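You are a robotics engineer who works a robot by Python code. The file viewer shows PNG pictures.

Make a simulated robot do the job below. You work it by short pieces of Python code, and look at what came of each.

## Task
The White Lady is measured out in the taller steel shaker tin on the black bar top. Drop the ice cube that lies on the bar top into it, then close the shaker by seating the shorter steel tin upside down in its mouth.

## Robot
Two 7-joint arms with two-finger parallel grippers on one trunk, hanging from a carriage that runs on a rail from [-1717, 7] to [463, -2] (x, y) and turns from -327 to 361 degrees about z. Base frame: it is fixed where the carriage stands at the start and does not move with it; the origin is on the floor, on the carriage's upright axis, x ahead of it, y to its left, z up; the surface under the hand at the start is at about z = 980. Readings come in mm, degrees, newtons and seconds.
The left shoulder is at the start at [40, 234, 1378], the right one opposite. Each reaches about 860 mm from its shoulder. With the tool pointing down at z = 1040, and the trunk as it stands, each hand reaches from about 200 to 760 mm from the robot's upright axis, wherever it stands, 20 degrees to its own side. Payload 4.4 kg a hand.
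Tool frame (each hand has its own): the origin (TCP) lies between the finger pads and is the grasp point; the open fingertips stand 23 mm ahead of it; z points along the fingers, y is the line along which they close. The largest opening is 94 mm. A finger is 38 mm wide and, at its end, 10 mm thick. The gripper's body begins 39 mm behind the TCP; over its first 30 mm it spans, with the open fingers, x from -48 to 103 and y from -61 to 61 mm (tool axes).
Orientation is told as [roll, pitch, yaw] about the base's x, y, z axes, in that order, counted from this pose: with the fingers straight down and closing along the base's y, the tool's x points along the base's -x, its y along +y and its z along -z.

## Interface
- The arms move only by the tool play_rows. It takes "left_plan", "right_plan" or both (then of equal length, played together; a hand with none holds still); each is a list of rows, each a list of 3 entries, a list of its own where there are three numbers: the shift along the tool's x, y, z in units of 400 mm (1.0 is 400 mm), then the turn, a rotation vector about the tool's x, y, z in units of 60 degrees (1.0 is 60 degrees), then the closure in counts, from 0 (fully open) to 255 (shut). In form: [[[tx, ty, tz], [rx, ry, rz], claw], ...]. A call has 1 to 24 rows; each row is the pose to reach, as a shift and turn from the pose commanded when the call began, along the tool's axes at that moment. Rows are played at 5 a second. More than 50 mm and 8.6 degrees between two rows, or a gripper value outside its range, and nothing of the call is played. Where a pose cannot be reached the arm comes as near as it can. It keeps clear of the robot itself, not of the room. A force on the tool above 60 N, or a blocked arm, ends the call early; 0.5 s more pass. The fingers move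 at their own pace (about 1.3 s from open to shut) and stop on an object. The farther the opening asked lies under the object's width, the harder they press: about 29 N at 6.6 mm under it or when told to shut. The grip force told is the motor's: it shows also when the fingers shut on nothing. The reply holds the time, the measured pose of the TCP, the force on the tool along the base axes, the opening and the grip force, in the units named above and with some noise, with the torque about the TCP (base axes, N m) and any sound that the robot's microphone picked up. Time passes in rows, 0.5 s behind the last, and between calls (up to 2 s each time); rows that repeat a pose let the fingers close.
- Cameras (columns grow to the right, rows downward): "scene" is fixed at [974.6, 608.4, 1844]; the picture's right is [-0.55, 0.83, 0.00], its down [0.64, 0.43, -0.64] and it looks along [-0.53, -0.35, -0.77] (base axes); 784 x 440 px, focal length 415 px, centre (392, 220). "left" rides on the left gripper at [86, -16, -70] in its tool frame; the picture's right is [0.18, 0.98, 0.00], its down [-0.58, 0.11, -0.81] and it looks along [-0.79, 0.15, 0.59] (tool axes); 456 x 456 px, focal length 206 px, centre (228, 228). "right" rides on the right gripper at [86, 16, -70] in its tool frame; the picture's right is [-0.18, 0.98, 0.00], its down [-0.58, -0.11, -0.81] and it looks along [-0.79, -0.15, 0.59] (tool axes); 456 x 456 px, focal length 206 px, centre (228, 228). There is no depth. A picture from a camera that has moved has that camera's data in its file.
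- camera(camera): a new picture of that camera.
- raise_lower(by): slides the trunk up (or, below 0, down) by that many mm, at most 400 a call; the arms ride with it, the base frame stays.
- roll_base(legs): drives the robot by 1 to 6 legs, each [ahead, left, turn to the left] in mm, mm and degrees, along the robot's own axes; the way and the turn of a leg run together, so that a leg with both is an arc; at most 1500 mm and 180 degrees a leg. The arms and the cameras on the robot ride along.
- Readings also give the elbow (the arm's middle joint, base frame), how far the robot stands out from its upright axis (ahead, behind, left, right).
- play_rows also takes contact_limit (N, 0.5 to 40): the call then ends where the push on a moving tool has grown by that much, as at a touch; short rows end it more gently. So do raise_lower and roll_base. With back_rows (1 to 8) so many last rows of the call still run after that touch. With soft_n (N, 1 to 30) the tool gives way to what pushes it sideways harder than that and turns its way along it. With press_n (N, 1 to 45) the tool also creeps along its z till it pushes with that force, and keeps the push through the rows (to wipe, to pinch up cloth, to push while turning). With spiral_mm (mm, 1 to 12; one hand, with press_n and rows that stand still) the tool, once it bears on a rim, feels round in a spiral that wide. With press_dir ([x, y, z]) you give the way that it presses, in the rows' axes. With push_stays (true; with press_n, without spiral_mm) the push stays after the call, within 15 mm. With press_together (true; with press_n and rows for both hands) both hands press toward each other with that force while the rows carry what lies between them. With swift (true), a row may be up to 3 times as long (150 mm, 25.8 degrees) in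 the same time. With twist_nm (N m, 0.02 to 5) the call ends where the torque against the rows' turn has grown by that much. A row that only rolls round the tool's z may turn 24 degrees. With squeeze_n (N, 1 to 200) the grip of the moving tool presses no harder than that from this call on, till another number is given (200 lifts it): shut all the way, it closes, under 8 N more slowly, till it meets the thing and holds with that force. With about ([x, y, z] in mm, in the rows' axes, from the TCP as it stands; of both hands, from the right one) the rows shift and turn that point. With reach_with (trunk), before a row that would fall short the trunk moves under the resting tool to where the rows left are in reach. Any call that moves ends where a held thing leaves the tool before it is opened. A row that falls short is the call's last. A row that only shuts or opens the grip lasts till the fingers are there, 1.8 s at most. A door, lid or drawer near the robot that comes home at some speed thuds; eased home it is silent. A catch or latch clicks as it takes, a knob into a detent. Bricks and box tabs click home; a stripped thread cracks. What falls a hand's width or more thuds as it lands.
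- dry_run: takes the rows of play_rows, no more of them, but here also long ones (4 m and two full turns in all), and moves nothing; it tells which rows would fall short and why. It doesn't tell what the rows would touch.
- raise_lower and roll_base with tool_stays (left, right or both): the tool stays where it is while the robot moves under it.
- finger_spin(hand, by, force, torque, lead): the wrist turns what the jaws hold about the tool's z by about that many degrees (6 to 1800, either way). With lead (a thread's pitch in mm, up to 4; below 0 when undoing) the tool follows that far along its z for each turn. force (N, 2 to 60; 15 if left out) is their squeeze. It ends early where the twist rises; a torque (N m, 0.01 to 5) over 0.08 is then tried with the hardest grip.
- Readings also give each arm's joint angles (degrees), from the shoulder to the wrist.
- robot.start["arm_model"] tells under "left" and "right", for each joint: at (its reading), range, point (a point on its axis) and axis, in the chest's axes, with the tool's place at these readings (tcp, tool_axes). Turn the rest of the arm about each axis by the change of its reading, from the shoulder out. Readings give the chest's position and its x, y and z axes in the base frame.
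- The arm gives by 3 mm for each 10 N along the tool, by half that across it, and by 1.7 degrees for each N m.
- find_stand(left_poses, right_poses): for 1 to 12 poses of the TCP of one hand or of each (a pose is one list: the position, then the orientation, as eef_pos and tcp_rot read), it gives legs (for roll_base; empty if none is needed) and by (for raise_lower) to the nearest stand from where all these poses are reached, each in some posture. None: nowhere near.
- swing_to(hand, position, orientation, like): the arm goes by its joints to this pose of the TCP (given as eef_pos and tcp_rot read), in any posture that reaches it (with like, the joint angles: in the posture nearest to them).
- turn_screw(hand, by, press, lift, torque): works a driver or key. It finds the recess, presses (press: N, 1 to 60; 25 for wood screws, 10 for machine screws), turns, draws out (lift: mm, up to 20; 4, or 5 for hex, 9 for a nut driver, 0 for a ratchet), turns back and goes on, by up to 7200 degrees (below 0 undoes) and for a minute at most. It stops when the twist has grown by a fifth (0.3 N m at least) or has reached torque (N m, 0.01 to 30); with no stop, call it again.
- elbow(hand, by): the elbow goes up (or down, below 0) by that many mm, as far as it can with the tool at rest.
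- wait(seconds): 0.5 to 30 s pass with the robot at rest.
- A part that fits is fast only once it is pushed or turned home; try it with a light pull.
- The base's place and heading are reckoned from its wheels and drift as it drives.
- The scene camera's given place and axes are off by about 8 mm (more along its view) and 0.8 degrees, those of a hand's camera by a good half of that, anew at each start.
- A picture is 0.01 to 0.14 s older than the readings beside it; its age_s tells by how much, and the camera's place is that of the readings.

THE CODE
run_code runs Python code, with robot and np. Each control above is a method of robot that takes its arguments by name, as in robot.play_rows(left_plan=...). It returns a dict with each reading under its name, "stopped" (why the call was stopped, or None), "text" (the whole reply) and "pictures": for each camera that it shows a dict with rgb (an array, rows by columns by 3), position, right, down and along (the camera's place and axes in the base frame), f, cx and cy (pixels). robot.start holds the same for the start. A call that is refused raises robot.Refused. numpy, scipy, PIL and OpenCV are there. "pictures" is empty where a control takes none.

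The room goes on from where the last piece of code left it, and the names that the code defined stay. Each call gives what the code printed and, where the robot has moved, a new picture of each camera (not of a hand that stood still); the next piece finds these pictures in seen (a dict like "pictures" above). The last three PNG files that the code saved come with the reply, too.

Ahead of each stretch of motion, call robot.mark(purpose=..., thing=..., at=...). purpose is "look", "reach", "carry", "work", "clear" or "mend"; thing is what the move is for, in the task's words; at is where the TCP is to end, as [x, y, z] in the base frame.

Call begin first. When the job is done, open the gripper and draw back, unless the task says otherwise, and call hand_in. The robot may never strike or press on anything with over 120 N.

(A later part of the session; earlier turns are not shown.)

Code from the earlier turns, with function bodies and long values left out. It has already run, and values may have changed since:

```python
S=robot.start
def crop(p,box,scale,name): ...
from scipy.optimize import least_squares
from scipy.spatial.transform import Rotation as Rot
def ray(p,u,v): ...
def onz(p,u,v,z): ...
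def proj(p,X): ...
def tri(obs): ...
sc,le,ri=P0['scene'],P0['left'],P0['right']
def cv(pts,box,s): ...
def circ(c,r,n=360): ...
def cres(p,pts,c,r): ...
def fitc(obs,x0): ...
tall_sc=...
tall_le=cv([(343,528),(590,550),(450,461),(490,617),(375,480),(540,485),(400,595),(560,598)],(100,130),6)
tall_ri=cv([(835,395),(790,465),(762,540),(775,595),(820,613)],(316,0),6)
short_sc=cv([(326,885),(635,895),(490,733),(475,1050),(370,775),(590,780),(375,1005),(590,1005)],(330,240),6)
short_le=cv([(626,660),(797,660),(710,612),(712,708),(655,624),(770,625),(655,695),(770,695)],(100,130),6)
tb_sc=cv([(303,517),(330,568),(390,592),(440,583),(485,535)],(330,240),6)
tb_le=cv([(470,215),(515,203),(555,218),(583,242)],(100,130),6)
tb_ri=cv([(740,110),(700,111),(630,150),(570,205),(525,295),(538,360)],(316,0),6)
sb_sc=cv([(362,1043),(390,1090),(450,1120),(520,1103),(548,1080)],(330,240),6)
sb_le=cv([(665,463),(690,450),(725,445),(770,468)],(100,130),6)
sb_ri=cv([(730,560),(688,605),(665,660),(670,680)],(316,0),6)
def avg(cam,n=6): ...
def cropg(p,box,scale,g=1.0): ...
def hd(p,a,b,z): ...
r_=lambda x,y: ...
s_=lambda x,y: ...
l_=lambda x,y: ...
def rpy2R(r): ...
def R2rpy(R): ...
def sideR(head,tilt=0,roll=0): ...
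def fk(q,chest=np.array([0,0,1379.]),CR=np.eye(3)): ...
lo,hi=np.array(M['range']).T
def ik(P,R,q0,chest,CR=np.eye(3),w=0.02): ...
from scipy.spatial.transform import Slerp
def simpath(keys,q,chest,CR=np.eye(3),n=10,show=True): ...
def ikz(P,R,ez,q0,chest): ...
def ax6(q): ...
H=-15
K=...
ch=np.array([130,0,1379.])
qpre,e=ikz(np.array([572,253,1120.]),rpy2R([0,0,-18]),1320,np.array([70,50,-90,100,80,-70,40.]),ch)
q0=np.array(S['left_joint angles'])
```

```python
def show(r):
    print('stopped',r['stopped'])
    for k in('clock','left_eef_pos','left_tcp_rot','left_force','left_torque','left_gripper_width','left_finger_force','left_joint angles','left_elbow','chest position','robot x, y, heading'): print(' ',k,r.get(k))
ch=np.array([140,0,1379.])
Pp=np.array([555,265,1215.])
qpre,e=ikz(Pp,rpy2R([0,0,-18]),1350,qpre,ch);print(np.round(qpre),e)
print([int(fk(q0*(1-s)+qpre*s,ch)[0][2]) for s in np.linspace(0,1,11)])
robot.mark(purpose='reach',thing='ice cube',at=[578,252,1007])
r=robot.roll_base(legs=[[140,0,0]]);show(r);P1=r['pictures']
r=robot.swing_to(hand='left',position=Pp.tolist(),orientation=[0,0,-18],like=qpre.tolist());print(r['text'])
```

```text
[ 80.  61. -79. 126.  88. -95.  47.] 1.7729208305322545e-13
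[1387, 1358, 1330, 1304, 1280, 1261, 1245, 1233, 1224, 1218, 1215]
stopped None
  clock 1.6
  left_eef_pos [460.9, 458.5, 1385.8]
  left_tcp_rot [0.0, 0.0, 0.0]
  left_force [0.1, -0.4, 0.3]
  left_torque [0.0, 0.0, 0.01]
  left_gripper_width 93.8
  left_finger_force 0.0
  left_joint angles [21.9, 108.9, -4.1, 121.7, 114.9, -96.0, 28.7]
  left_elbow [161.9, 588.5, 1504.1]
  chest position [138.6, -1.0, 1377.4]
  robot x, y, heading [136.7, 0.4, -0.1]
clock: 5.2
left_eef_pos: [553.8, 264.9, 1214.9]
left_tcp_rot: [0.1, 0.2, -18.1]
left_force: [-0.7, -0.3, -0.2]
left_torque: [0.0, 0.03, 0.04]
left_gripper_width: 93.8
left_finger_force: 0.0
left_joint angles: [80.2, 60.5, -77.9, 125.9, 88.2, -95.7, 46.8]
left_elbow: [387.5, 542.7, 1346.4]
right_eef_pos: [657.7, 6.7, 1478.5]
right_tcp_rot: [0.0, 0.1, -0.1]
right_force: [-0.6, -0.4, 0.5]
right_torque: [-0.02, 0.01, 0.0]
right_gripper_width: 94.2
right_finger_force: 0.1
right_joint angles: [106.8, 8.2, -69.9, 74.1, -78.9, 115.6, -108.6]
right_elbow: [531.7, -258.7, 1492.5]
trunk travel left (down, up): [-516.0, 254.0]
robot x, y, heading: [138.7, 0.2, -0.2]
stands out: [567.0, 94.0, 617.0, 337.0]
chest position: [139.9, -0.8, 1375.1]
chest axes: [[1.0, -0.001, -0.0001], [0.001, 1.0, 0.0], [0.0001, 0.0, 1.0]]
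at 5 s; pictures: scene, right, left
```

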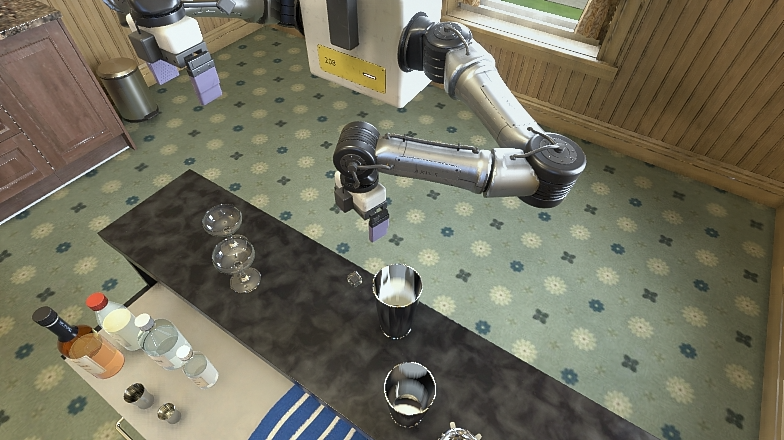

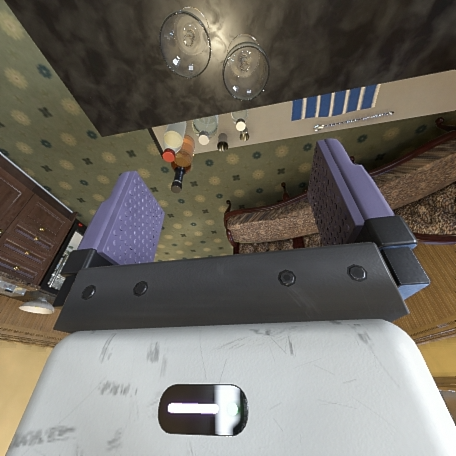

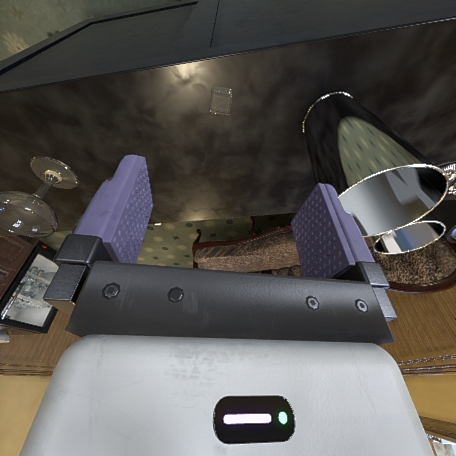

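```python
L2=avg('left');last=r
print(L2['position'],L2['along'],L2['right'])
cropg(L2,(296,80,456,270),7,.8).save('a.png')
cropg(L2,(197,78,245,126),16,.7).save('b.png')
cropg(P1['left'],(110,40,330,230),6,.8).save('c.png')
print(P1['left']['position'],P1['left']['along'])
```

```text
[ 466.4  277.2 1283.5] [ 0.7987 -0.1034 -0.5928] [0.1284 0.9918 0.    ]
Traceback (most recent call last):
  File "code9", line 6, in <module>
    cropg(P1['left'],(110,40,330,230),6,.8).save('c.png')
          ~~^^^^^^^^
KeyError: 'left'
at 5 s; pictures: a.png, b.png
```

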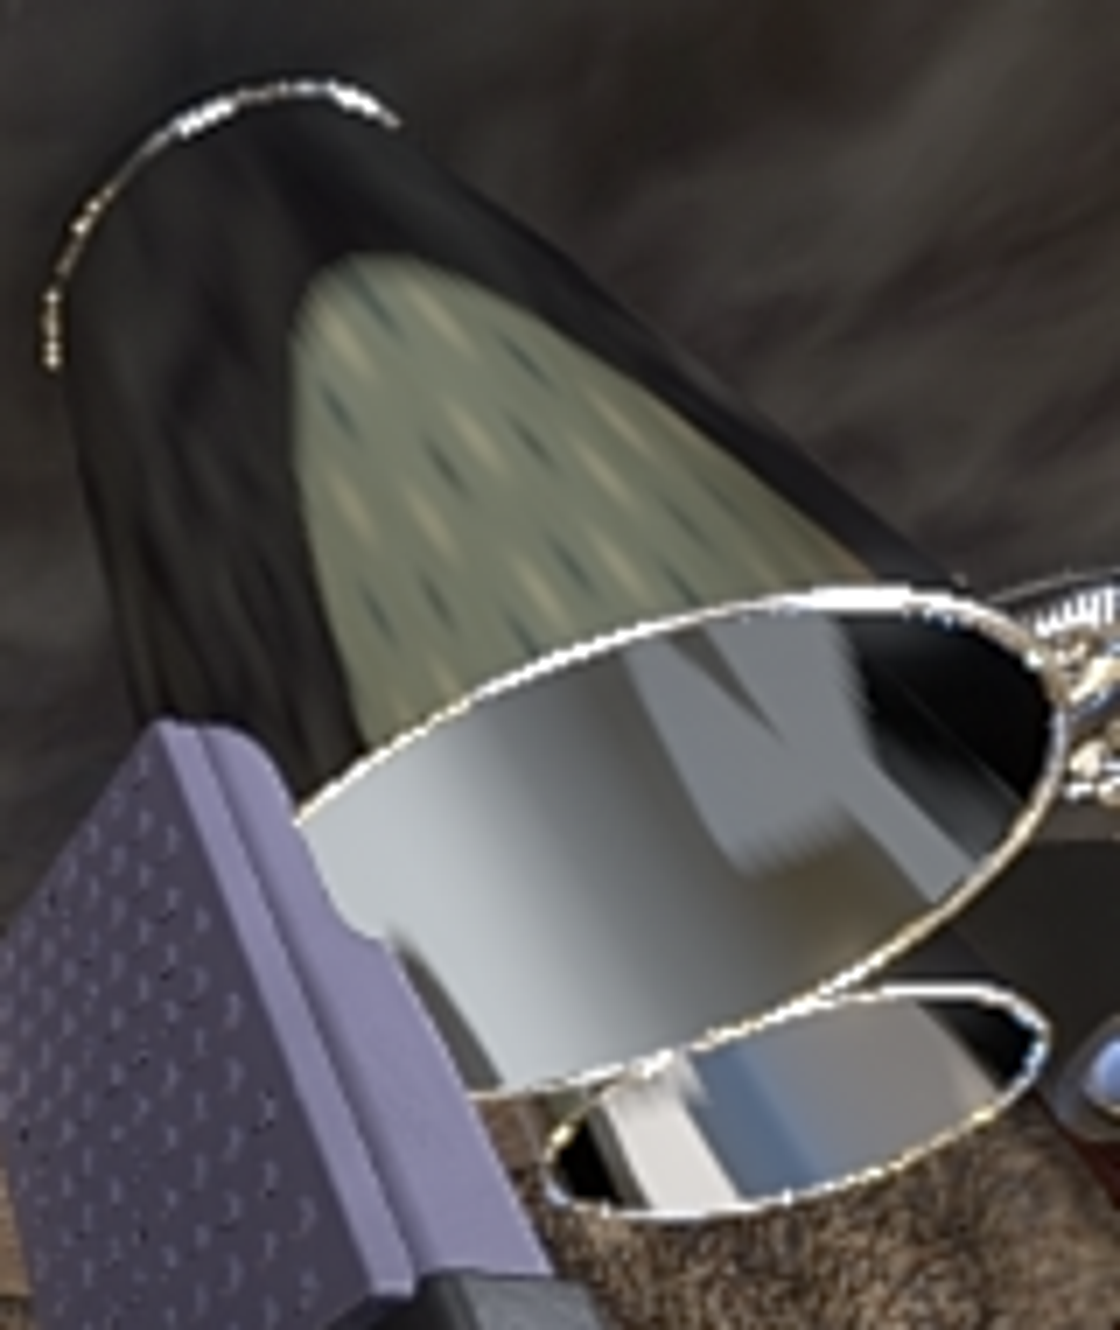

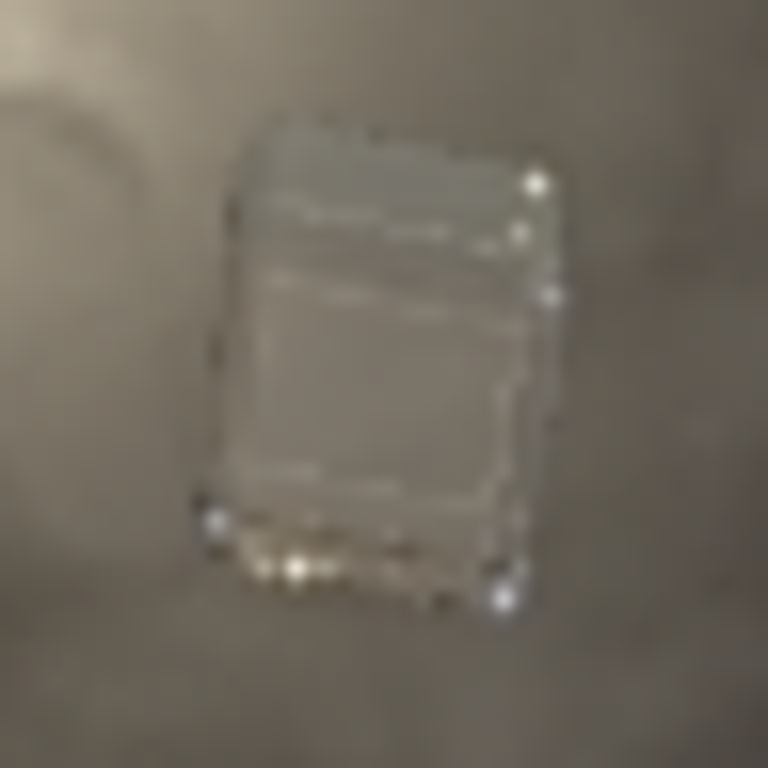

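```python
def adj(p,c,n=None):
    B=np.c_[p['right'],p['down'],p['along']];U,_,Vt=np.linalg.svd(B);B=U@Vt
    pos=np.array(p['position'],float)+B@c[:3];B=B@Rot.from_rotvec(np.radians(c[3:6])).as_matrix()
    if n is not None: pos=pos+n[:3];B=Rot.from_rotvec(np.radians(n[3:])).as_matrix()@B
    return dict(position=pos,right=B[:,0],down=B[:,1],along=B[:,2],f=p['f'],cx=p['cx'],cy=p['cy'],rgb=p['rgb'])
def conic_res(p,pts,c,r,e1=np.array([1.,0,0]),e2=np.array([0,1.,0])):
    B=np.c_[p['right'],p['down'],p['along']];Kk=np.array([[p['f'],0,p['cx']],[0,p['f'],p['cy']],[0,0,1]])
    Hm=Kk@B.T@np.c_[e1*r,e2*r,np.array(c)-p['position']];Hi=np.linalg.inv(Hm)
    x=np.c_[pts,np.ones(len(pts))];w=x@Hi.T;u=w[:,:2]/w[:,2:];rho=np.linalg.norm(u,axis=1);nn=u/rho[:,None]
    g=(nn@Hi[:2,:2]-rho[:,None]*Hi[2,:2])/w[:,2:]
    return (rho-1)/np.linalg.norm(g,axis=1)
V={'s':dict(p=sc,cam='scene',sig=(.01,.001),tr=tall_sc,sr=short_sc,tb=tb_sc,sb=sb_sc,cube=s_(250,258)),
   'l0':dict(p=le,cam='left',sig=(2,.15),tr=tall_le,sr=short_le,tb=tb_le,sb=sb_le),
   'r0':dict(p=ri,cam='right',sig=(2,.15),tr=tall_ri,tb=tb_ri,sb=sb_ri,cube=r_(1282,250)),
   'l2':dict(p=L2,cam='left',sig=(.8,.12),
     tr=cv([(305,818),(400,740),(490,688),(560,659),(650,628),(750,604),(860,597),(960,605),(1030,655),(1060,730),(1020,835),(930,920),(830,990),(720,1040),(600,1078),(490,1094)],(296,80),7),
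     sr=cv([(880,993),(950,990),(1010,1005),(1042,1045),(985,1112),(900,1163),(790,1198),(680,1216),(600,1212),(550,1185),(560,1135)],(296,80),7),
     tb=cv([(52,355),(53,298),(88,218),(140,160),(205,118),(290,90),(355,100),(395,122)],(296,80),7),cube=(197+388/16,78+365/16))}
Bl=np.array([[0.1848,0.9828,0],[-0.581,0.109,-0.8066],[-0.7927,0.149,0.591]])
toolcam=dict(position=np.array([86,-16,-70.]),right=Bl[0],down=Bl[1],along=Bl[2],f=206.3,cx=228,cy=228,rgb=None)
print(proj(toolcam,[[19,47,23],[19,-47,23],[-19,47,23],[-19,-47,23]]),(296+160/7,80+720/7),(100+268/6,130+162/6),(100+1148/6,130+555/6),(100+318/6,130+450/6))
def solve(verbose=True):
    names=list(V);ci={'scene':0,'left':1,'right':2}
    x0=np.r_[624,394,1160,46,31, 760,505,1115,43,29, 578,252,980, np.zeros(18+6*len(names))]
    def cams(x): return {n:adj(V[n]['p'],x[13+6*ci[V[n]['cam']]:][:6],x[31+6*i:][:6]) for i,n in enumerate(names)}
    def f(x,det=False):
        C=cams(x);o={}
        for i,n in enumerate(names):
            v=V[n];p=C[n]
            for k,c,r,s in(('tr',x[0:3],x[3],.5),('tb',[x[0],x[1],x[12]+2],x[4],1),('sr',x[5:8],x[8],.5),('sb',[x[5],x[6],x[12]+2],x[9],1)):
                if k in v:o[n+k]=conic_res(p,v[k],c,r)/s
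            if 'cube' in v:o[n+'cube']=(proj(p,[x[10],x[11],x[12]+12.5])[0]-v['cube'])/.6
            o[n+'n']=x[31+6*i:][:6]/np.repeat(v['sig'],3)
        o['pri']=x[13:31]/np.r_[5,5,8,.5,.5,.5,3,3,3,.3,.3,.3,3,3,3,.3,.3,.3];o['z']=np.array([(x[12]-980)/5])
        return o if det else np.concatenate(list(o.values()))
    s=least_squares(f,x0);x=s.x;sd=np.sqrt(np.diag(np.linalg.inv(s.jac.T@s.jac)))
    if verbose:
        print('tall',x[:5].round(1),sd[:5].round(1));print('short',x[5:10].round(1),sd[5:10].round(1));print('cube,z',x[10:13].round(1),sd[10:13].round(1));print(x[13:31].reshape(3,6).round(2))
        print({k:round(float(np.sqrt(np.mean(v**2))),1) for k,v in f(x,True).items()})
    return x,cams(x)
X,C=solve()
print(proj(adj(toolcam,X[19:25]),[[19,47,23],[19,-47,23],[-19,47,23],[-19,-47,23]]))
```

```text
[[314.99941206 176.68041416]
 [142.55576372 149.30102547]
 [287.42607487 218.01681529]
 [150.97845041 201.14590302]] (318.85714285714283, 182.85714285714286) (144.66666666666666, 157.0) (291.33333333333337, 222.5) (153.0, 205.0)
tall [ 621.5  396.3 1155.    47.1   33.3] [2.6 2.6 2.5 0.3 0.5]
short [ 756.9  510.4 1108.9   44.    32.7] [3.  3.1 2.7 0.3 0.8]
cube,z [576.2 250.8 983.2] [2.5 2.5 3.2]
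[[-0.25  7.61  0.05  0.46  0.6  -0.11]
 [-1.41 -1.48 -2.33  0.38 -0.16 -0.25]
 [ 1.2   1.02  0.69  0.03 -0.11 -0.08]]
{'str': 0.5, 'stb': 0.5, 'ssr': 0.6, 'ssb': 0.5, 'scube': 2.3, 'sn': 0.0, 'l0tr': 0.5, 'l0tb': 0.3, 'l0sr': 0.4, 'l0sb': 0.4, 'l0n': 0.5, 'r0tr': 0.5, 'r0tb': 0.6, 'r0sb': 0.6, 'r0cube': 0.5, 'r0n': 0.2, 'l2tr': 1.0, 'l2tb': 0.8, 'l2sr': 0.6, 'l2cube': 1.0, 'l2n': 0.4, 'pri': 0.7, 'z': 0.6}
[[316.49546753 182.02762636]
 [148.38833093 155.20533262]
 [289.09953121 221.86027221]
 [155.2733899  204.9477227 ]]
at 5 s; pictures: none, as the robot has not moved
```

```python
def cur(r): return np.array(r['left_eef_pos'],float),rpy2R(r['left_tcp_rot'])
def cl(w): return int(round(255*(1-w/94)))
def rows(poses,base):
    P,R=base
    return [[(R.T@(np.array(p)-P)/400).tolist(),(Rot.from_matrix(R.T@r).as_rotvec(degrees=True)/60).tolist(),int(c)] for p,r,c in poses]
def line(a,b,n,c0,c1=None,ease=True):
    c1=c0 if c1 is None else c1;sl=Slerp([0,1],Rot.from_matrix([a[1],b[1]]));o=[]
    for s in np.linspace(0,1,n+1)[1:]:
        if ease:s=.5*s+.5*(3*s*s-2*s**3)
        s=min(s,1);o.append((np.array(a[0])*(1-s)+np.array(b[0])*s,sl(s).as_matrix(),round(c0+(c1-c0)*s)))
    return o
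Rc=rpy2R([0,0,-18])
cmd=(Pp,Rc)
pl=rows(line(cmd,([576,251,1060],Rc),6,0,cl(60)),cmd)
print(robot.dry_run(left_plan=pl+rows([([576,251,1008],Rc,cl(60))],cmd))['text'])
robot.mark(purpose='reach',thing='ice cube',at=[576,251,1009])
r=robot.play_rows(left_plan=pl);show(r);cmd=(np.array([576,251,1060.]),Rc)
L3=avg('left');cropg(L3,(150,100,310,240),7,.7).save('a.png')
```

```text
every row is in reach
stopped None
  clock 6.8
  left_eef_pos [571.8, 252.7, 1060.8]
  left_tcp_rot [0.1, 0.2, -18.1]
  left_force [-0.4, 0.5, -0.3]
  left_torque [0.01, -0.01, 0.01]
  left_gripper_width 60.7
  left_finger_force 0.1
  left_joint angles [64.9, 54.9, -85.0, 116.5, 70.2, -82.6, 44.3]
  left_elbow [395.9, 521.9, 1277.7]
  chest position [139.9, -0.8, 1375.2]
  robot x, y, heading [138.7, 0.2, -0.2]
at 7 s; pictures: scene, left, a.png
```

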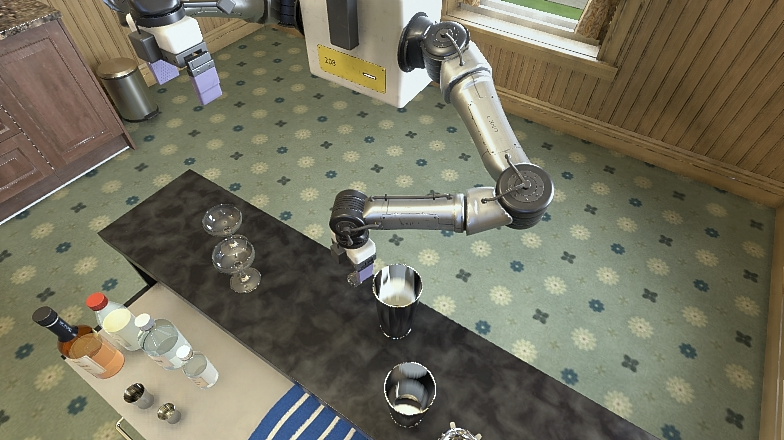

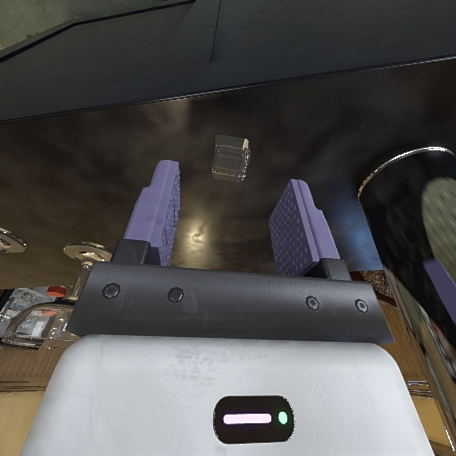

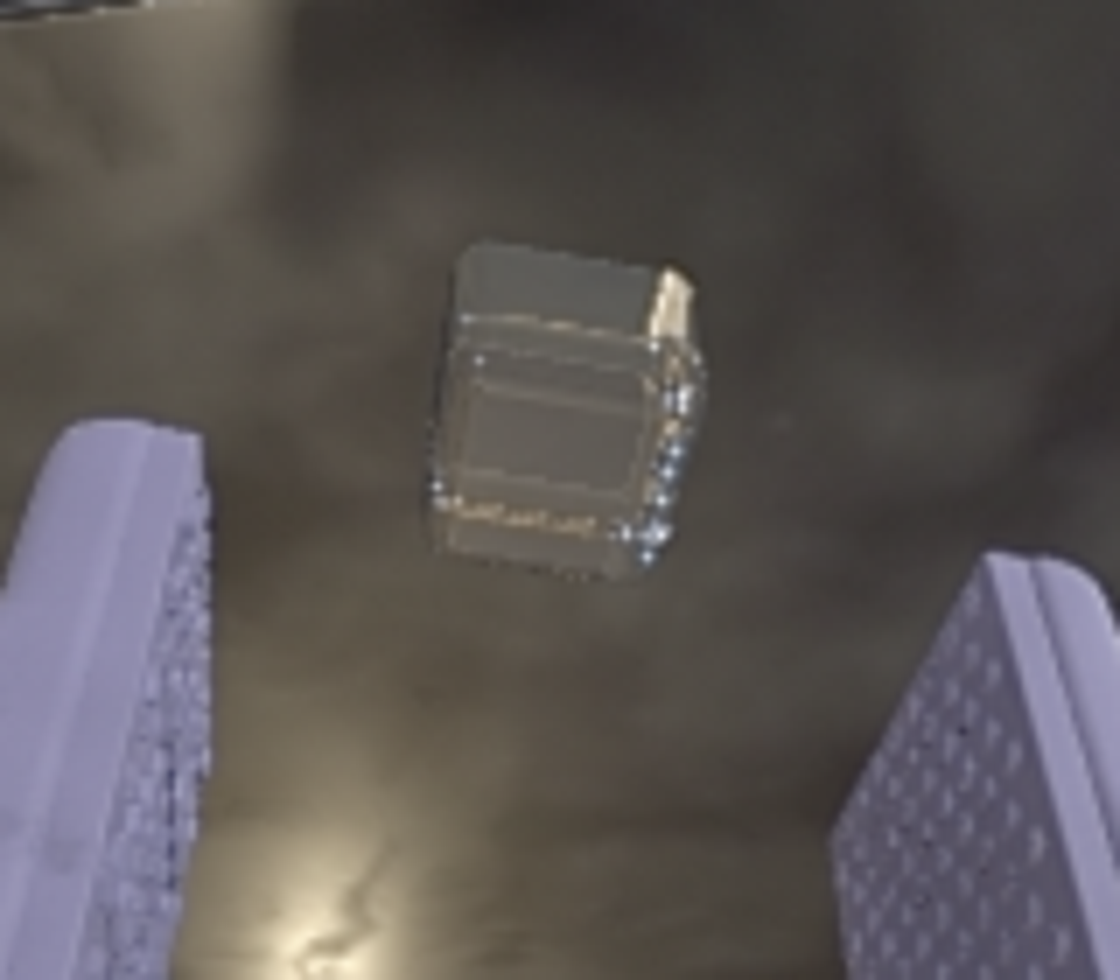

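```python
print(L3['position'])
cropg(L3,(346,130,456,230),8,.8).save('a.png')
def snap(p,guess,w=3.,thr=150):
    g=p['rgb'].astype(float).mean(2);from scipy.ndimage import map_coordinates
    out=[];n=len(guess)
    for i in range(1,n-1):
        t=guess[i+1]-guess[i-1];nn=np.array([t[1],-t[0]])/np.linalg.norm(t);s=np.arange(-w,w+.01,.25);q=guess[i]+s[:,None]*nn
        if q.min()<1 or q[:,0].max()>g.shape[1]-1 or q[:,1].max()>g.shape[0]-1:continue
        v=map_coordinates(g,[q[:,1]-.5,q[:,0]-.5],order=3);k=v.argmax()
        if v[k]>thr and 4<=k<len(s)-4 and v[k]-max(v[max(k-6,0)],v[min(k+6,len(s)-1)])>30:out.append(q[k])
    return np.array(out)
p=adj(L3,X[19:25]);g=proj(p,circ([X[0],X[1],X[12]+2],X[4],36));tb=snap(L3,g,4,120);print(tb.round(1))
V['l3']=dict(p=L3,cam='left',sig=(.8,.12),tb=tb,cube=(150+566/7,100+410/7))
X,C=solve()
c3=lambda x,y:(150+x/7,100+y/7)
print(hd(C['l3'],c3(480,243),c3(660,268),X[12]+1),hd(C['l3'],c3(445,555),c3(630,578),X[12]+24),hd(C['l3'],c3(440,410),c3(692,445),X[12]+22))
```

```text
[ 486.4  262.8 1130.3]
[[446.9 149.9]]
tall [ 621.6  396.5 1154.8   47.2   33.2] [2.5 2.5 2.4 0.3 0.5]
short [ 757.1  510.7 1108.7   44.    32.7] [3.  3.  2.6 0.3 0.8]
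cube,z [576.3 251.1 982.8] [2.5 2.4 2.8]
[[-0.25  7.64 -0.46  0.44  0.61 -0.12]
 [-1.44 -1.42 -2.36  0.39 -0.15 -0.26]
 [ 1.24  1.08  0.67  0.03 -0.12 -0.08]]
{'str': 0.5, 'stb': 0.5, 'ssr': 0.6, 'ssb': 0.5, 'scube': 2.3, 'sn': 0.0, 'l0tr': 0.5, 'l0tb': 0.3, 'l0sr': 0.4, 'l0sb': 0.4, 'l0n': 0.5, 'r0tr': 0.5, 'r0tb': 0.6, 'r0sb': 0.6, 'r0cube': 0.5, 'r0n': 0.2, 'l2tr': 0.9, 'l2tb': 0.8, 'l2sr': 0.6, 'l2cube': 0.9, 'l2n': 0.3, 'l3tb': 0.1, 'l3cube': 0.1, 'l3n': 0.1, 'pri': 0.7, 'z': 0.6}
(array([563., 244.]), array([568., 262.]), np.float64(74.6), np.float64(19.4)) (array([585., 237.]), array([591., 257.]), np.float64(73.9), np.float64(20.5)) (array([568., 239.]), array([575., 264.]), np.float64(73.7), np.float64(25.9))
at 7 s; pictures: a.png
```

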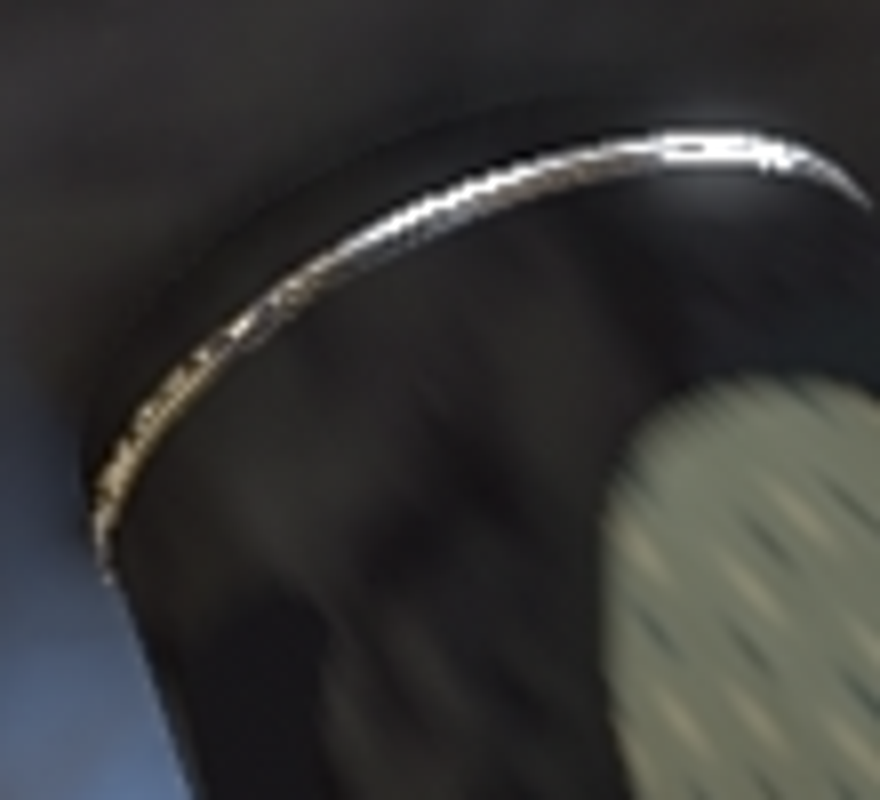

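```python
Rc=rpy2R([0,0,-16.5]);b=cur(r);G=(np.array([576.5,251,1008.5]),Rc)
robot.mark(purpose='reach',thing='ice cube',at=G[0].tolist())
r=robot.play_rows(left_plan=rows(line(b,G,4,cl(60),cl(46))+[(G[0],Rc,255)],b),squeeze_n=14);show(r)
```

```text
stopped None
  clock 9.2
  left_eef_pos [581.0, 248.6, 1006.9]
  left_tcp_rot [0.1, -0.3, -16.3]
  left_force [0.2, -0.5, 0.6]
  left_torque [-0.01, 0.01, 0.0]
  left_gripper_width 26.5
  left_finger_force 13.5
  left_joint angles [60.4, 52.1, -87.4, 110.6, 65.2, -77.2, 44.6]
  left_elbow [399.4, 509.9, 1252.4]
  chest position [138.8, -0.0, 1378.1]
  robot x, y, heading [138.7, 0.2, -0.2]
at 9 s; pictures: scene, left
```

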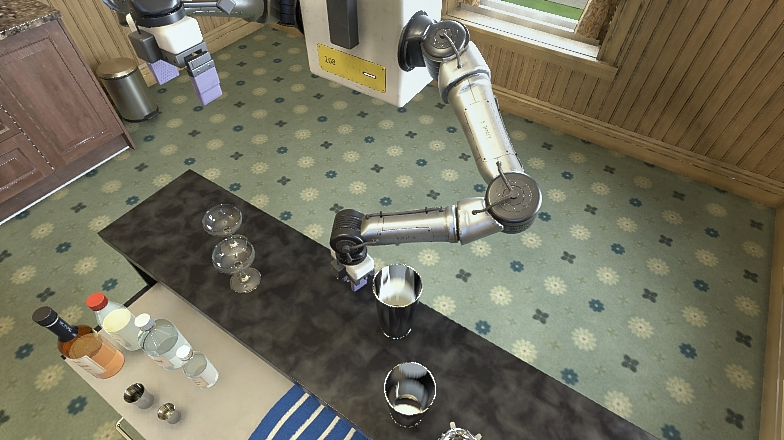

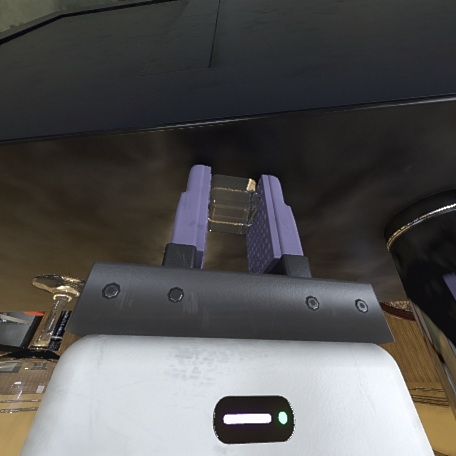

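```python
def after(base,row): return base[0]+base[1]@np.array(row[0])*400, base[1]@Rot.from_rotvec(np.array(row[1])*60,degrees=True).as_matrix()
cmd=after(cmd,rows([(G[0],Rc,255)],b)[0]);print(cmd[0],R2rpy(cmd[1]))
L4=avg('left')
from math import comb
def bez(ctrl,n,ease=True):
    ctrl=np.array(ctrl,float);m=len(ctrl)-1;t=np.linspace(0,1,400)
    Q=sum(comb(m,i)*(t**i*(1-t)**(m-i))[:,None]*ctrl[i] for i in range(m+1))
    L=np.r_[0,np.cumsum(np.linalg.norm(np.diff(Q,axis=0),axis=1))];s=np.linspace(0,1,n+1)[1:]
    if ease:s=.5*s+.5*(3*s*s-2*s**3)
    return np.array([np.interp(s*L[-1],L,Q[:,k]) for k in range(3)]).T
T=np.array([622,396.5,1205])
pts=bez([cmd[0],[580,248,1200],[585,265,1240],T],11)
print(np.c_[pts,np.hypot(pts[:,0]-622,pts[:,1]-396)].round())
pl=rows([(p,Rc,255) for p in pts],cmd);d=robot.dry_run(left_plan=pl)['text'];print(d)
if 'every row' in d:
    robot.mark(purpose='carry',thing='ice cube',at=[622,396,1150])
    r=robot.play_rows(left_plan=pl);show(r);cmd=(T,Rc)
    L5=avg('left');cropg(L5,(110,90,360,280),5,.8).save('a.png');print(L5['position'])
```

```text
[ 580.84835922  249.16501718 1007.71810781] [ -0.10554595  -0.19712954 -16.3996439 ]
[[ 581.  249. 1026.  153.]
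 [ 581.  249. 1051.  152.]
 [ 581.  250. 1082.  152.]
 [ 581.  252. 1116.  149.]
 [ 583.  257. 1151.  144.]
 [ 586.  269. 1186.  131.]
 [ 593.  294. 1210.  106.]
 [ 602.  326. 1216.   72.]
 [ 610.  355. 1214.   42.]
 [ 617.  379. 1209.   18.]
 [ 622.  396. 1205.    0.]]
every row is in reach
stopped None
  clock 11.9
  left_eef_pos [622.1, 396.6, 1205.9]
  left_tcp_rot [0.1, -0.3, -16.3]
  left_force [0.1, -0.2, -0.8]
  left_torque [0.0, 0.01, -0.03]
  left_gripper_width 26.4
  left_finger_force 12.9
  left_joint angles [78.0, 68.3, -76.5, 106.4, 86.2, -93.3, 21.2]
  left_elbow [345.1, 569.9, 1351.1]
  chest position [138.7, -0.1, 1378.3]
  robot x, y, heading [138.7, 0.2, -0.2]
[ 533.5  404.9 1275.4]
at 12 s; pictures: scene, left, a.png
```

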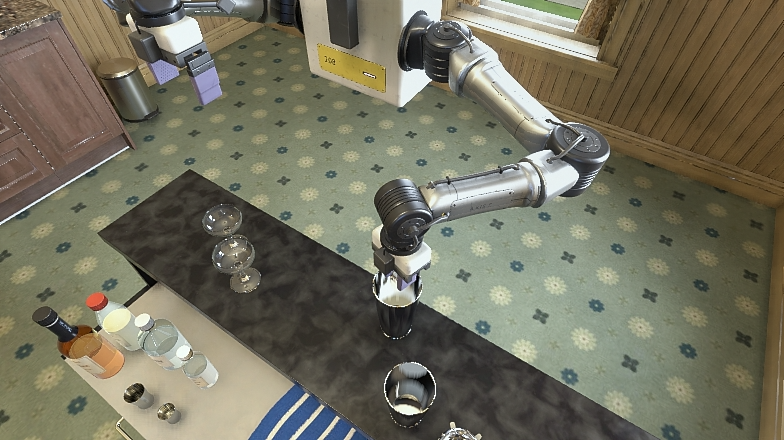

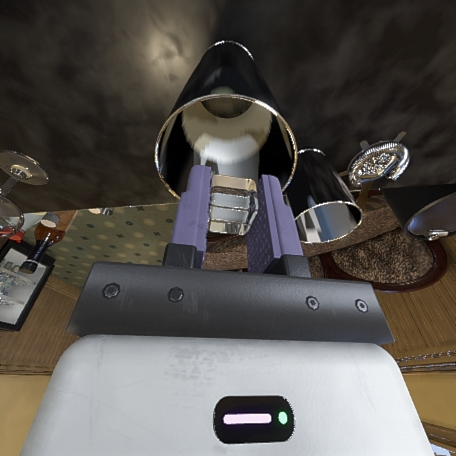

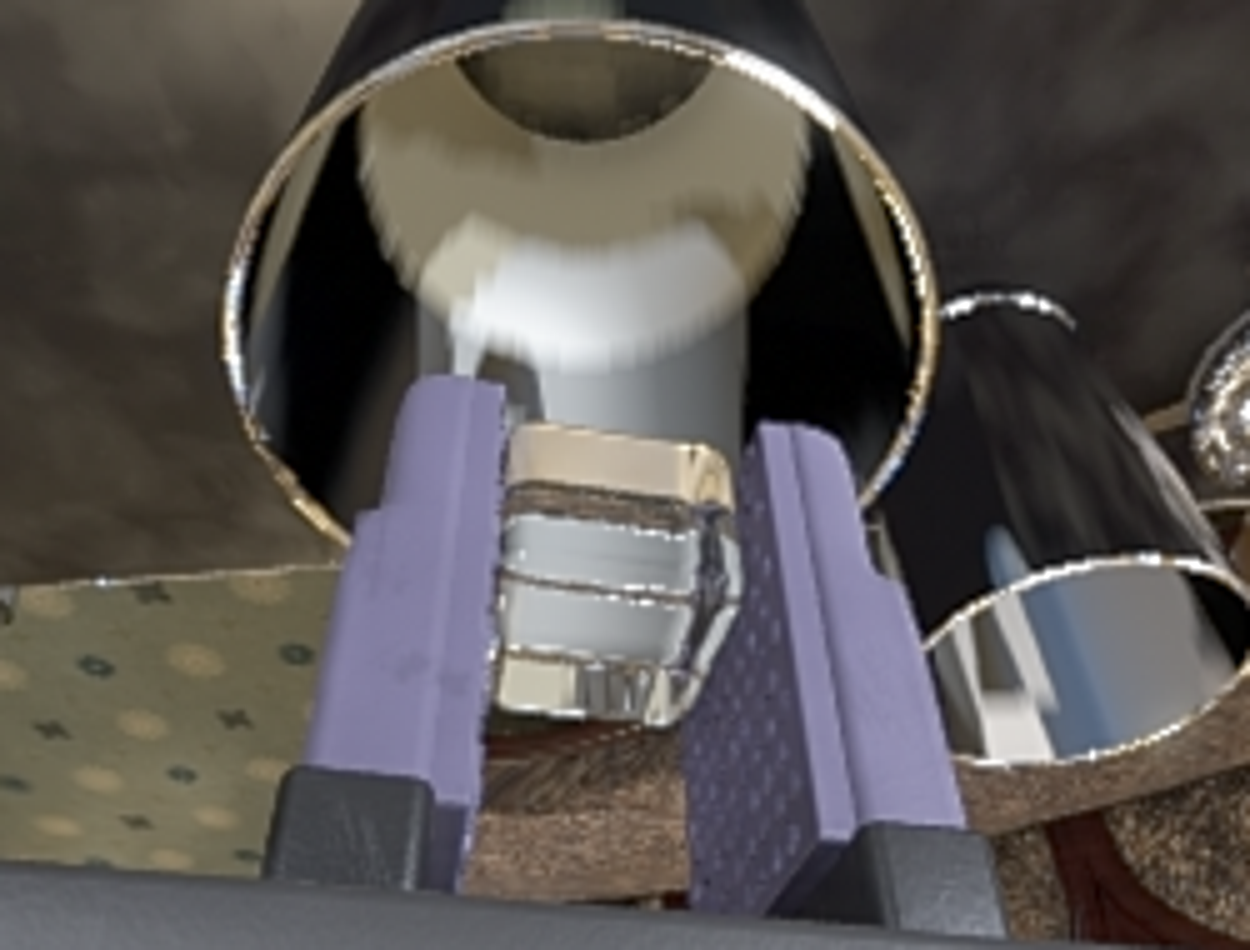

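```python
V['l5']=dict(p=L5,cam='left',sig=(.8,.12),
  tr=cv([(335,532),(285,478),(245,405),(231,330),(245,240),(290,155),(360,90),(450,48),(560,29),(670,38),(760,70),(830,118),(885,185),(920,265),(929,345),(915,425),(875,488)],(110,90),5),
  sr=cv([(930,643),(985,603),(1060,572),(1140,560),(1205,569),(1240,590),(1240,675),(1190,718),(1130,745),(1060,761),(990,764)],(110,90),5),
  sb=cv([(948,311),(985,299),(1030,300),(1070,322)],(110,90),5))
X,C=solve()
from PIL import ImageDraw
def over(p,curves,box,s,name,g=.8):
    im=cropg(p,box,s,g);d=ImageDraw.Draw(im)
    for c in curves:
        for u,v in (proj(p,c)-box[:2])*s:d.ellipse([u-1.5,v-1.5,u+1.5,v+1.5],fill=(255,0,0))
    im.save(name)
def tins(X): return [circ(X[:3],X[3],60),circ([X[0],X[1],X[12]+2],X[4],40),circ(X[5:8],X[8],60),circ([X[5],X[6],X[12]+2],X[9],40)]
over(C['l5'],tins(X),(130,20,456,270),4,'a.png')
print('strainer',[onz(C['l5'],u,v,992).round() for u,v in[(350,170),(365,150),(400,145),(408,160),(360,187),(360,140),(403,133),(340,175)]])
```

```text
tall [ 620.8  394.5 1156.7   47.    32.8] [2.4 2.4 2.3 0.3 0.4]
short [ 756.4  508.2 1110.6   43.7   32.3] [2.7 2.7 2.4 0.3 0.7]
cube,z [575.3 250.8 985.6] [2.4 2.4 2.6]
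[[-2.4   6.97  1.61  0.54  0.7  -0.02]
 [-0.86 -1.74 -2.63  0.31 -0.3  -0.17]
 [ 1.4   0.38  1.13  0.08 -0.17  0.04]]
{'str': 0.5, 'stb': 0.5, 'ssr': 0.8, 'ssb': 0.5, 'scube': 2.2, 'sn': 0.0, 'l0tr': 0.5, 'l0tb': 0.2, 'l0sr': 0.4, 'l0sb': 0.3, 'l0n': 0.4, 'r0tr': 0.5, 'r0tb': 0.7, 'r0sb': 0.5, 'r0cube': 0.8, 'r0n': 0.2, 'l2tr': 1.0, 'l2tb': 0.9, 'l2sr': 0.5, 'l2cube': 0.7, 'l2n': 0.5, 'l3tb': 0.3, 'l3cube': 0.6, 'l3n': 0.5, 'l5tr': 0.6, 'l5sr': 0.5, 'l5sb': 0.7, 'l5n': 0.9, 'pri': 0.7, 'z': 1.1}
strainer [array([768., 584., 992.]), array([731., 593., 992.]), array([728., 641., 992.]), array([757., 668., 992.]), array([808., 615., 992.]), array([714., 579., 992.]), array([709., 635., 992.]), array([777., 571., 992.])]
at 12 s; pictures: a.png
```

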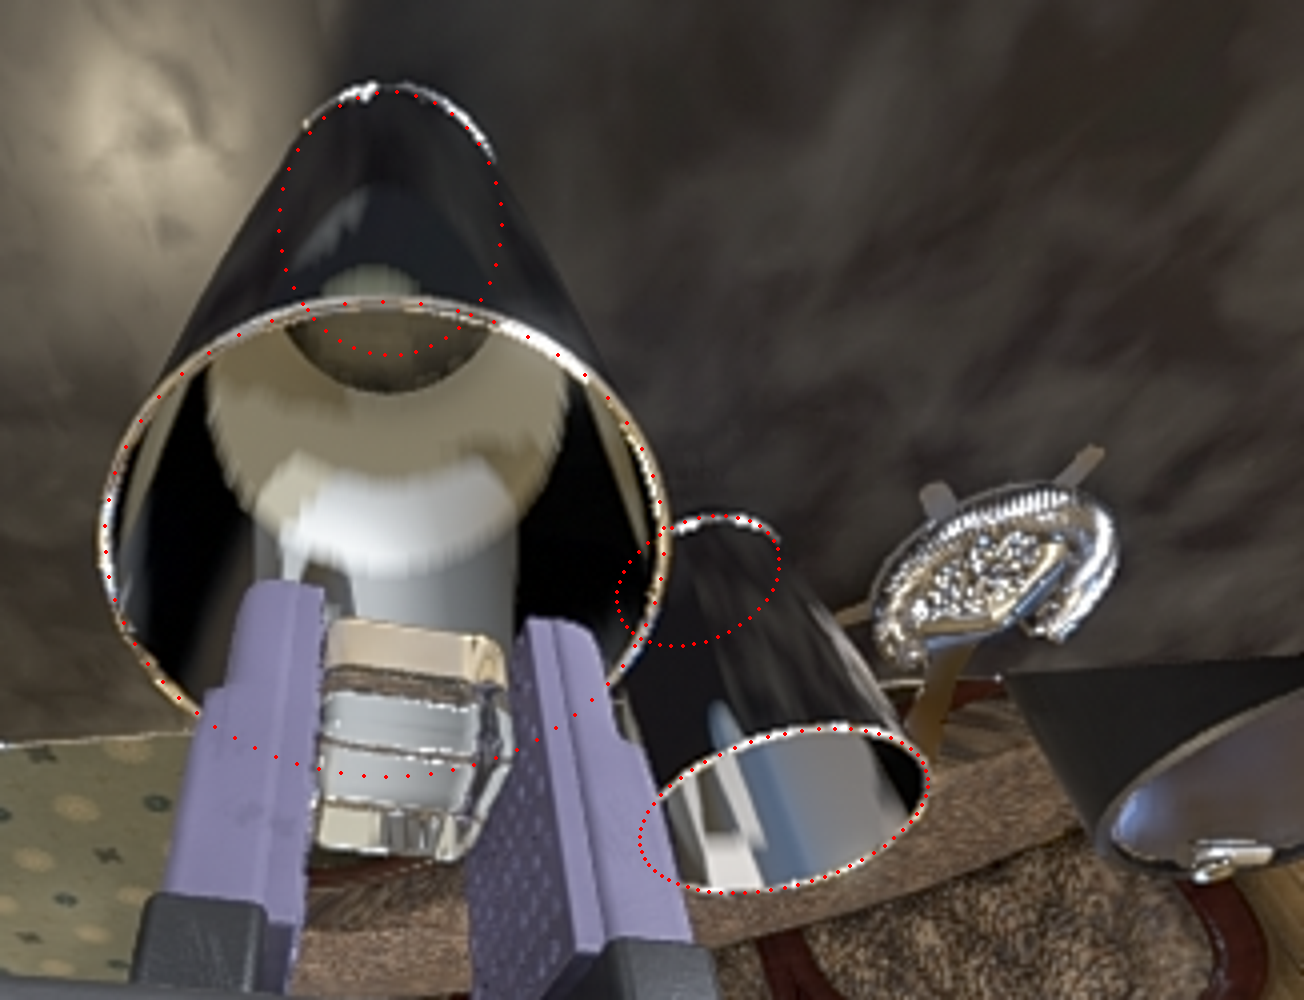

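```python
D=(np.array([621.3,395,1150]),Rc)
robot.mark(purpose='carry',thing='ice cube',at=D[0].tolist())
r=robot.play_rows(left_plan=rows(line(cmd,D,4,255)+[(D[0],Rc,cl(36))],cmd));print(r['text']);cmd=D
```

```text
clock: 13.3
left_eef_pos: [620.8, 394.3, 1148.3]
left_tcp_rot: [0.1, -0.2, -16.4]
left_force: [0.3, 0.1, 0.2]
left_torque: [0.01, 0.02, 0.0]
left_gripper_width: 36.7
left_finger_force: 0.0
left_joint angles: [72.2, 67.6, -78.4, 105.6, 82.1, -87.0, 21.3]
left_elbow: [344.4, 567.9, 1332.4]
right_eef_pos: [657.7, 6.7, 1478.6]
right_tcp_rot: [0.0, 0.1, -0.1]
right_force: [-1.2, -0.2, 1.0]
right_torque: [0.03, -0.03, 0.01]
right_gripper_width: 94.2
right_finger_force: 0.1
right_joint angles: [106.6, 8.3, -70.0, 74.4, -79.0, 115.4, -108.5]
right_elbow: [535.7, -259.4, 1493.0]
left joints allow a turn about the tool's z of: [190.0, -150.0]
trunk travel left (down, up): [-516.0, 254.0]
robot x, y, heading: [138.7, 0.2, -0.2]
stands out: [567.0, 94.0, 642.0, 338.0]
chest position: [138.7, -0.1, 1378.3]
chest axes: [[1.0, -0.001, 0.0], [0.001, 1.0, 0.0], [0.0, 0.0, 1.0]]
at 13 s; pictures: scene, left
```

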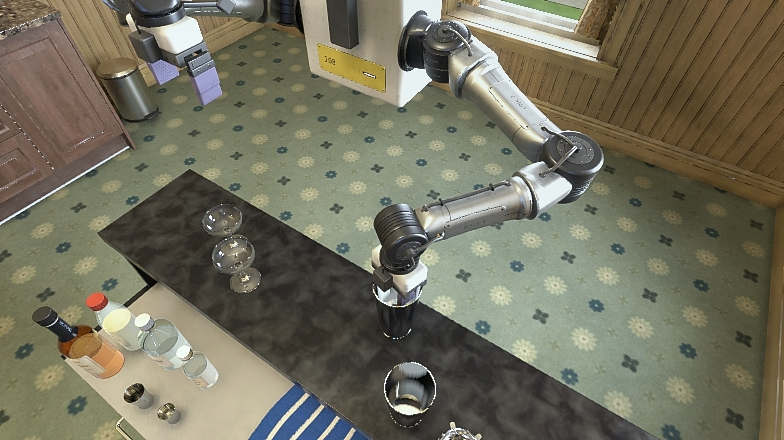

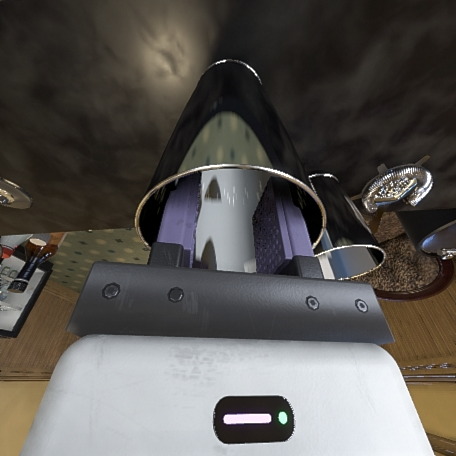

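```python
L6=avg('left');cropg(L6,(120,150,400,290),5,.8).save('a.png');print(L6['position'])
def boxpts(x,y,z,st=8):
    g=[np.linspace(a,b,max(2,int((b-a)/st)+1)) for a,b in(x,y,z)];return np.array(np.meshgrid(*g)).reshape(3,-1).T
def handpts(w=94): return np.vstack([boxpts((-19,19),(w/2,w/2+16),(-39,23)),boxpts((-19,19),(-w/2-16,-w/2),(-39,23)),boxpts((-32,32),(-66,66),(-110,-39)),boxpts((-65,-30),(-22,22),(-100,-50)),boxpts((30,115),(-42,10),(-105,-52))])
def tinclear(Q,c,r0,r1):
    rr=np.hypot(Q[:,0]-c[0],Q[:,1]-c[1])-np.interp(Q[:,2],[981,c[2]],[r0,r1+1]);dz=Q[:,2]-c[2]
    return np.where((rr>0)&(dz>0),np.hypot(rr,dz),np.maximum(rr,dz)).min()
def clear(P,R,w=94):
    Q=handpts(w)@R.T+P;return [round(tinclear(Q,X[:3],X[4],X[3])),round(tinclear(Q,X[5:8],X[9],X[8])),round(Q[:,2].min()-982)]
ch=np.array([139,0,1378.])
qa,e=ikz(np.array([625,402,1250.]),Rc,1360,np.array(r['left_joint angles']),ch)
H=-15
for Pb,tl,ez in[([690,526,1190],25,1330),([680,529,1130],20,1310)]:
    qb,e=ikz(np.array(Pb,float),sideR(H,tl),ez,np.array([55,70,-85,85,-105,-30,7.]),ch);print(qa.round(),qb.round(),e)
    for s in np.linspace(0,1,11):
        p,R,pts=fk(qa*(1-s)+qb*s,ch);print(p.round(),R[:,2].round(2),R[:,0].round(2),clear(p,R))
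```

```text
[ 533.1  403.7 1218.7]
[ 81.  68. -73. 105.  89. -99.  20.] [ 28.  83. -42.  98. -89.  13. -10.] 5.452360236173156e-13
[ 625.  402. 1250.] [-0. -0. -1.] [-0.96  0.28 -0.  ] [70, 133, 245]
[ 669.  441. 1237.] [ 0.29  0.13 -0.95] [-0.93  0.29 -0.24] [41, 118, 216]
[ 705.  481. 1241.] [ 0.53  0.27 -0.8 ] [-0.82  0.39 -0.42] [46, 93, 206]
[ 731.  514. 1258.] [ 0.73  0.37 -0.58] [-0.67  0.56 -0.48] [78, 84, 212]
[ 745.  535. 1281.] [ 0.86  0.4  -0.33] [-0.51  0.76 -0.41] [98, 101, 230]
[ 750.  541. 1301.] [ 0.94  0.33 -0.1 ] [-0.34  0.92 -0.2 ] [101, 123, 251]
[ 748.  533. 1310.] [0.98 0.18 0.04] [-0.18  0.98  0.11] [94, 128, 254]
[ 741.  519. 1302.] [ 1.   -0.01  0.08] [-0.03  0.89  0.45] [94, 115, 238]
[ 728.  507. 1275.] [ 0.98 -0.18 -0.01] [0.12 0.65 0.75] [79, 101, 226]
[ 712.  507. 1235.] [ 0.94 -0.26 -0.2 ] [0.27 0.29 0.92] [55, 81, 196]
[ 690.  526. 1190.] [ 0.88 -0.23 -0.42] [ 0.41 -0.11  0.91] [39, 60, 170]
[ 81.  68. -73. 105.  89. -99.  20.] [  24.   81.  -46.   94. -165.   -3.   63.] 2.341152290012773e-13
[ 625.  402. 1250.] [-0. -0. -1.] [-0.96  0.28 -0.  ] [70, 133, 245]
[ 675.  460. 1236.] [ 0.31  0.26 -0.91] [-0.95  0.18 -0.27] [34, 115, 209]
[ 712.  516. 1248.] [ 0.56  0.49 -0.67] [-0.82  0.23 -0.52] [62, 79, 207]
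[ 734.  553. 1278.] [ 0.72  0.61 -0.32] [-0.65  0.43 -0.63] [88, 104, 211]
[ 742.  563. 1311.] [0.82 0.57 0.04] [-0.46  0.69 -0.57] [97, 126, 225]
[ 742.  549. 1331.] [0.87 0.38 0.31] [-0.28  0.9  -0.33] [101, 127, 241]
[ 736.  519. 1326.] [0.9  0.09 0.42] [-0.12  0.99  0.03] [80, 118, 237]
[ 726.  491. 1293.] [ 0.92 -0.18  0.34] [0.03 0.91 0.42] [59, 92, 204]
[ 713.  479. 1239.] [ 0.93 -0.36  0.13] [0.15 0.66 0.73] [33, 58, 175]
[ 697.  493. 1179.] [ 0.92 -0.37 -0.13] [0.26 0.31 0.92] [21, 24, 136]
[ 680.  529. 1130.] [ 0.91 -0.24 -0.34] [ 0.33 -0.09  0.94] [32, 32, 104]
at 14 s; pictures: a.png
```

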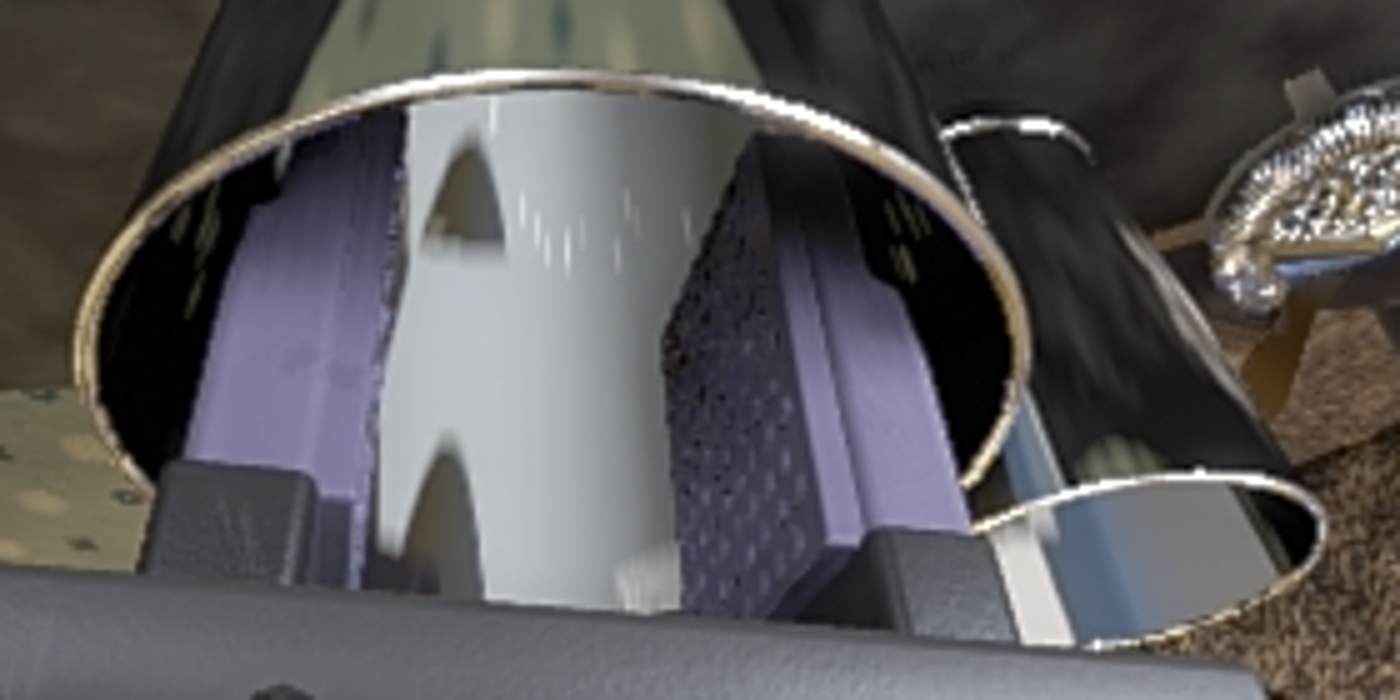

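```python
V['l6']=dict(p=L6,cam='left',sig=(.8,.12),
  tr=cv([(148,490),(105,435),(84,360),(100,280),(160,200),(250,140),(350,103),(450,85),(550,80),(650,87),(750,108),(850,150),(940,210),(1000,280),(1022,350),(1008,425),(973,480)],(120,150),5),
  sr=cv([(980,527),(1050,500),(1130,482),(1200,475),(1280,486),(1321,530),(1295,580),(1220,622),(1140,645),(1080,650)],(120,150),5),
  sb=cv([(948,135),(990,124),(1040,125),(1080,142)],(120,150),5))
X,C=solve()
SC=adj(avg('scene',3),X[13:19])
q=np.array(r['left_joint angles']);_,_,pp=fk(q,ch);a=ax6(q);e1=np.array([0,0,1.]);e2=np.cross(a,e1);t=np.linspace(0,2*np.pi,50)
over(SC,[pp[5]+a*k+37*(np.cos(t)[:,None]*e1+np.sin(t)[:,None]*e2) for k in(-45,45)],(350,170,530,310),7,'a.png')
```

```text
tall [ 620.9  394.  1156.9   46.9   32.8] [2.4 2.4 2.2 0.2 0.4]
short [ 756.4  507.6 1110.    43.6   32.3] [2.6 2.6 2.4 0.3 0.7]
cube,z [575.3 250.3 985.7] [2.4 2.4 2.6]
[[-2.8   6.92  1.81  0.55  0.7   0.02]
 [-0.7  -1.82 -2.38  0.39 -0.47 -0.37]
 [ 1.32  0.54  1.02  0.08 -0.2   0.03]]
{'str': 0.5, 'stb': 0.5, 'ssr': 0.9, 'ssb': 0.6, 'scube': 2.2, 'sn': 0.0, 'l0tr': 0.6, 'l0tb': 0.3, 'l0sr': 0.4, 'l0sb': 0.3, 'l0n': 0.3, 'r0tr': 0.5, 'r0tb': 0.7, 'r0sb': 0.5, 'r0cube': 0.8, 'r0n': 0.2, 'l2tr': 1.0, 'l2tb': 0.8, 'l2sr': 0.5, 'l2cube': 0.6, 'l2n': 0.8, 'l3tb': 0.4, 'l3cube': 0.7, 'l3n': 0.6, 'l5tr': 0.5, 'l5sr': 0.6, 'l5sb': 0.5, 'l5n': 0.8, 'l6tr': 0.9, 'l6sr': 1.0, 'l6sb': 0.5, 'l6n': 0.9, 'pri': 0.9, 'z': 1.1}
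at 14 s; pictures: a.png
```

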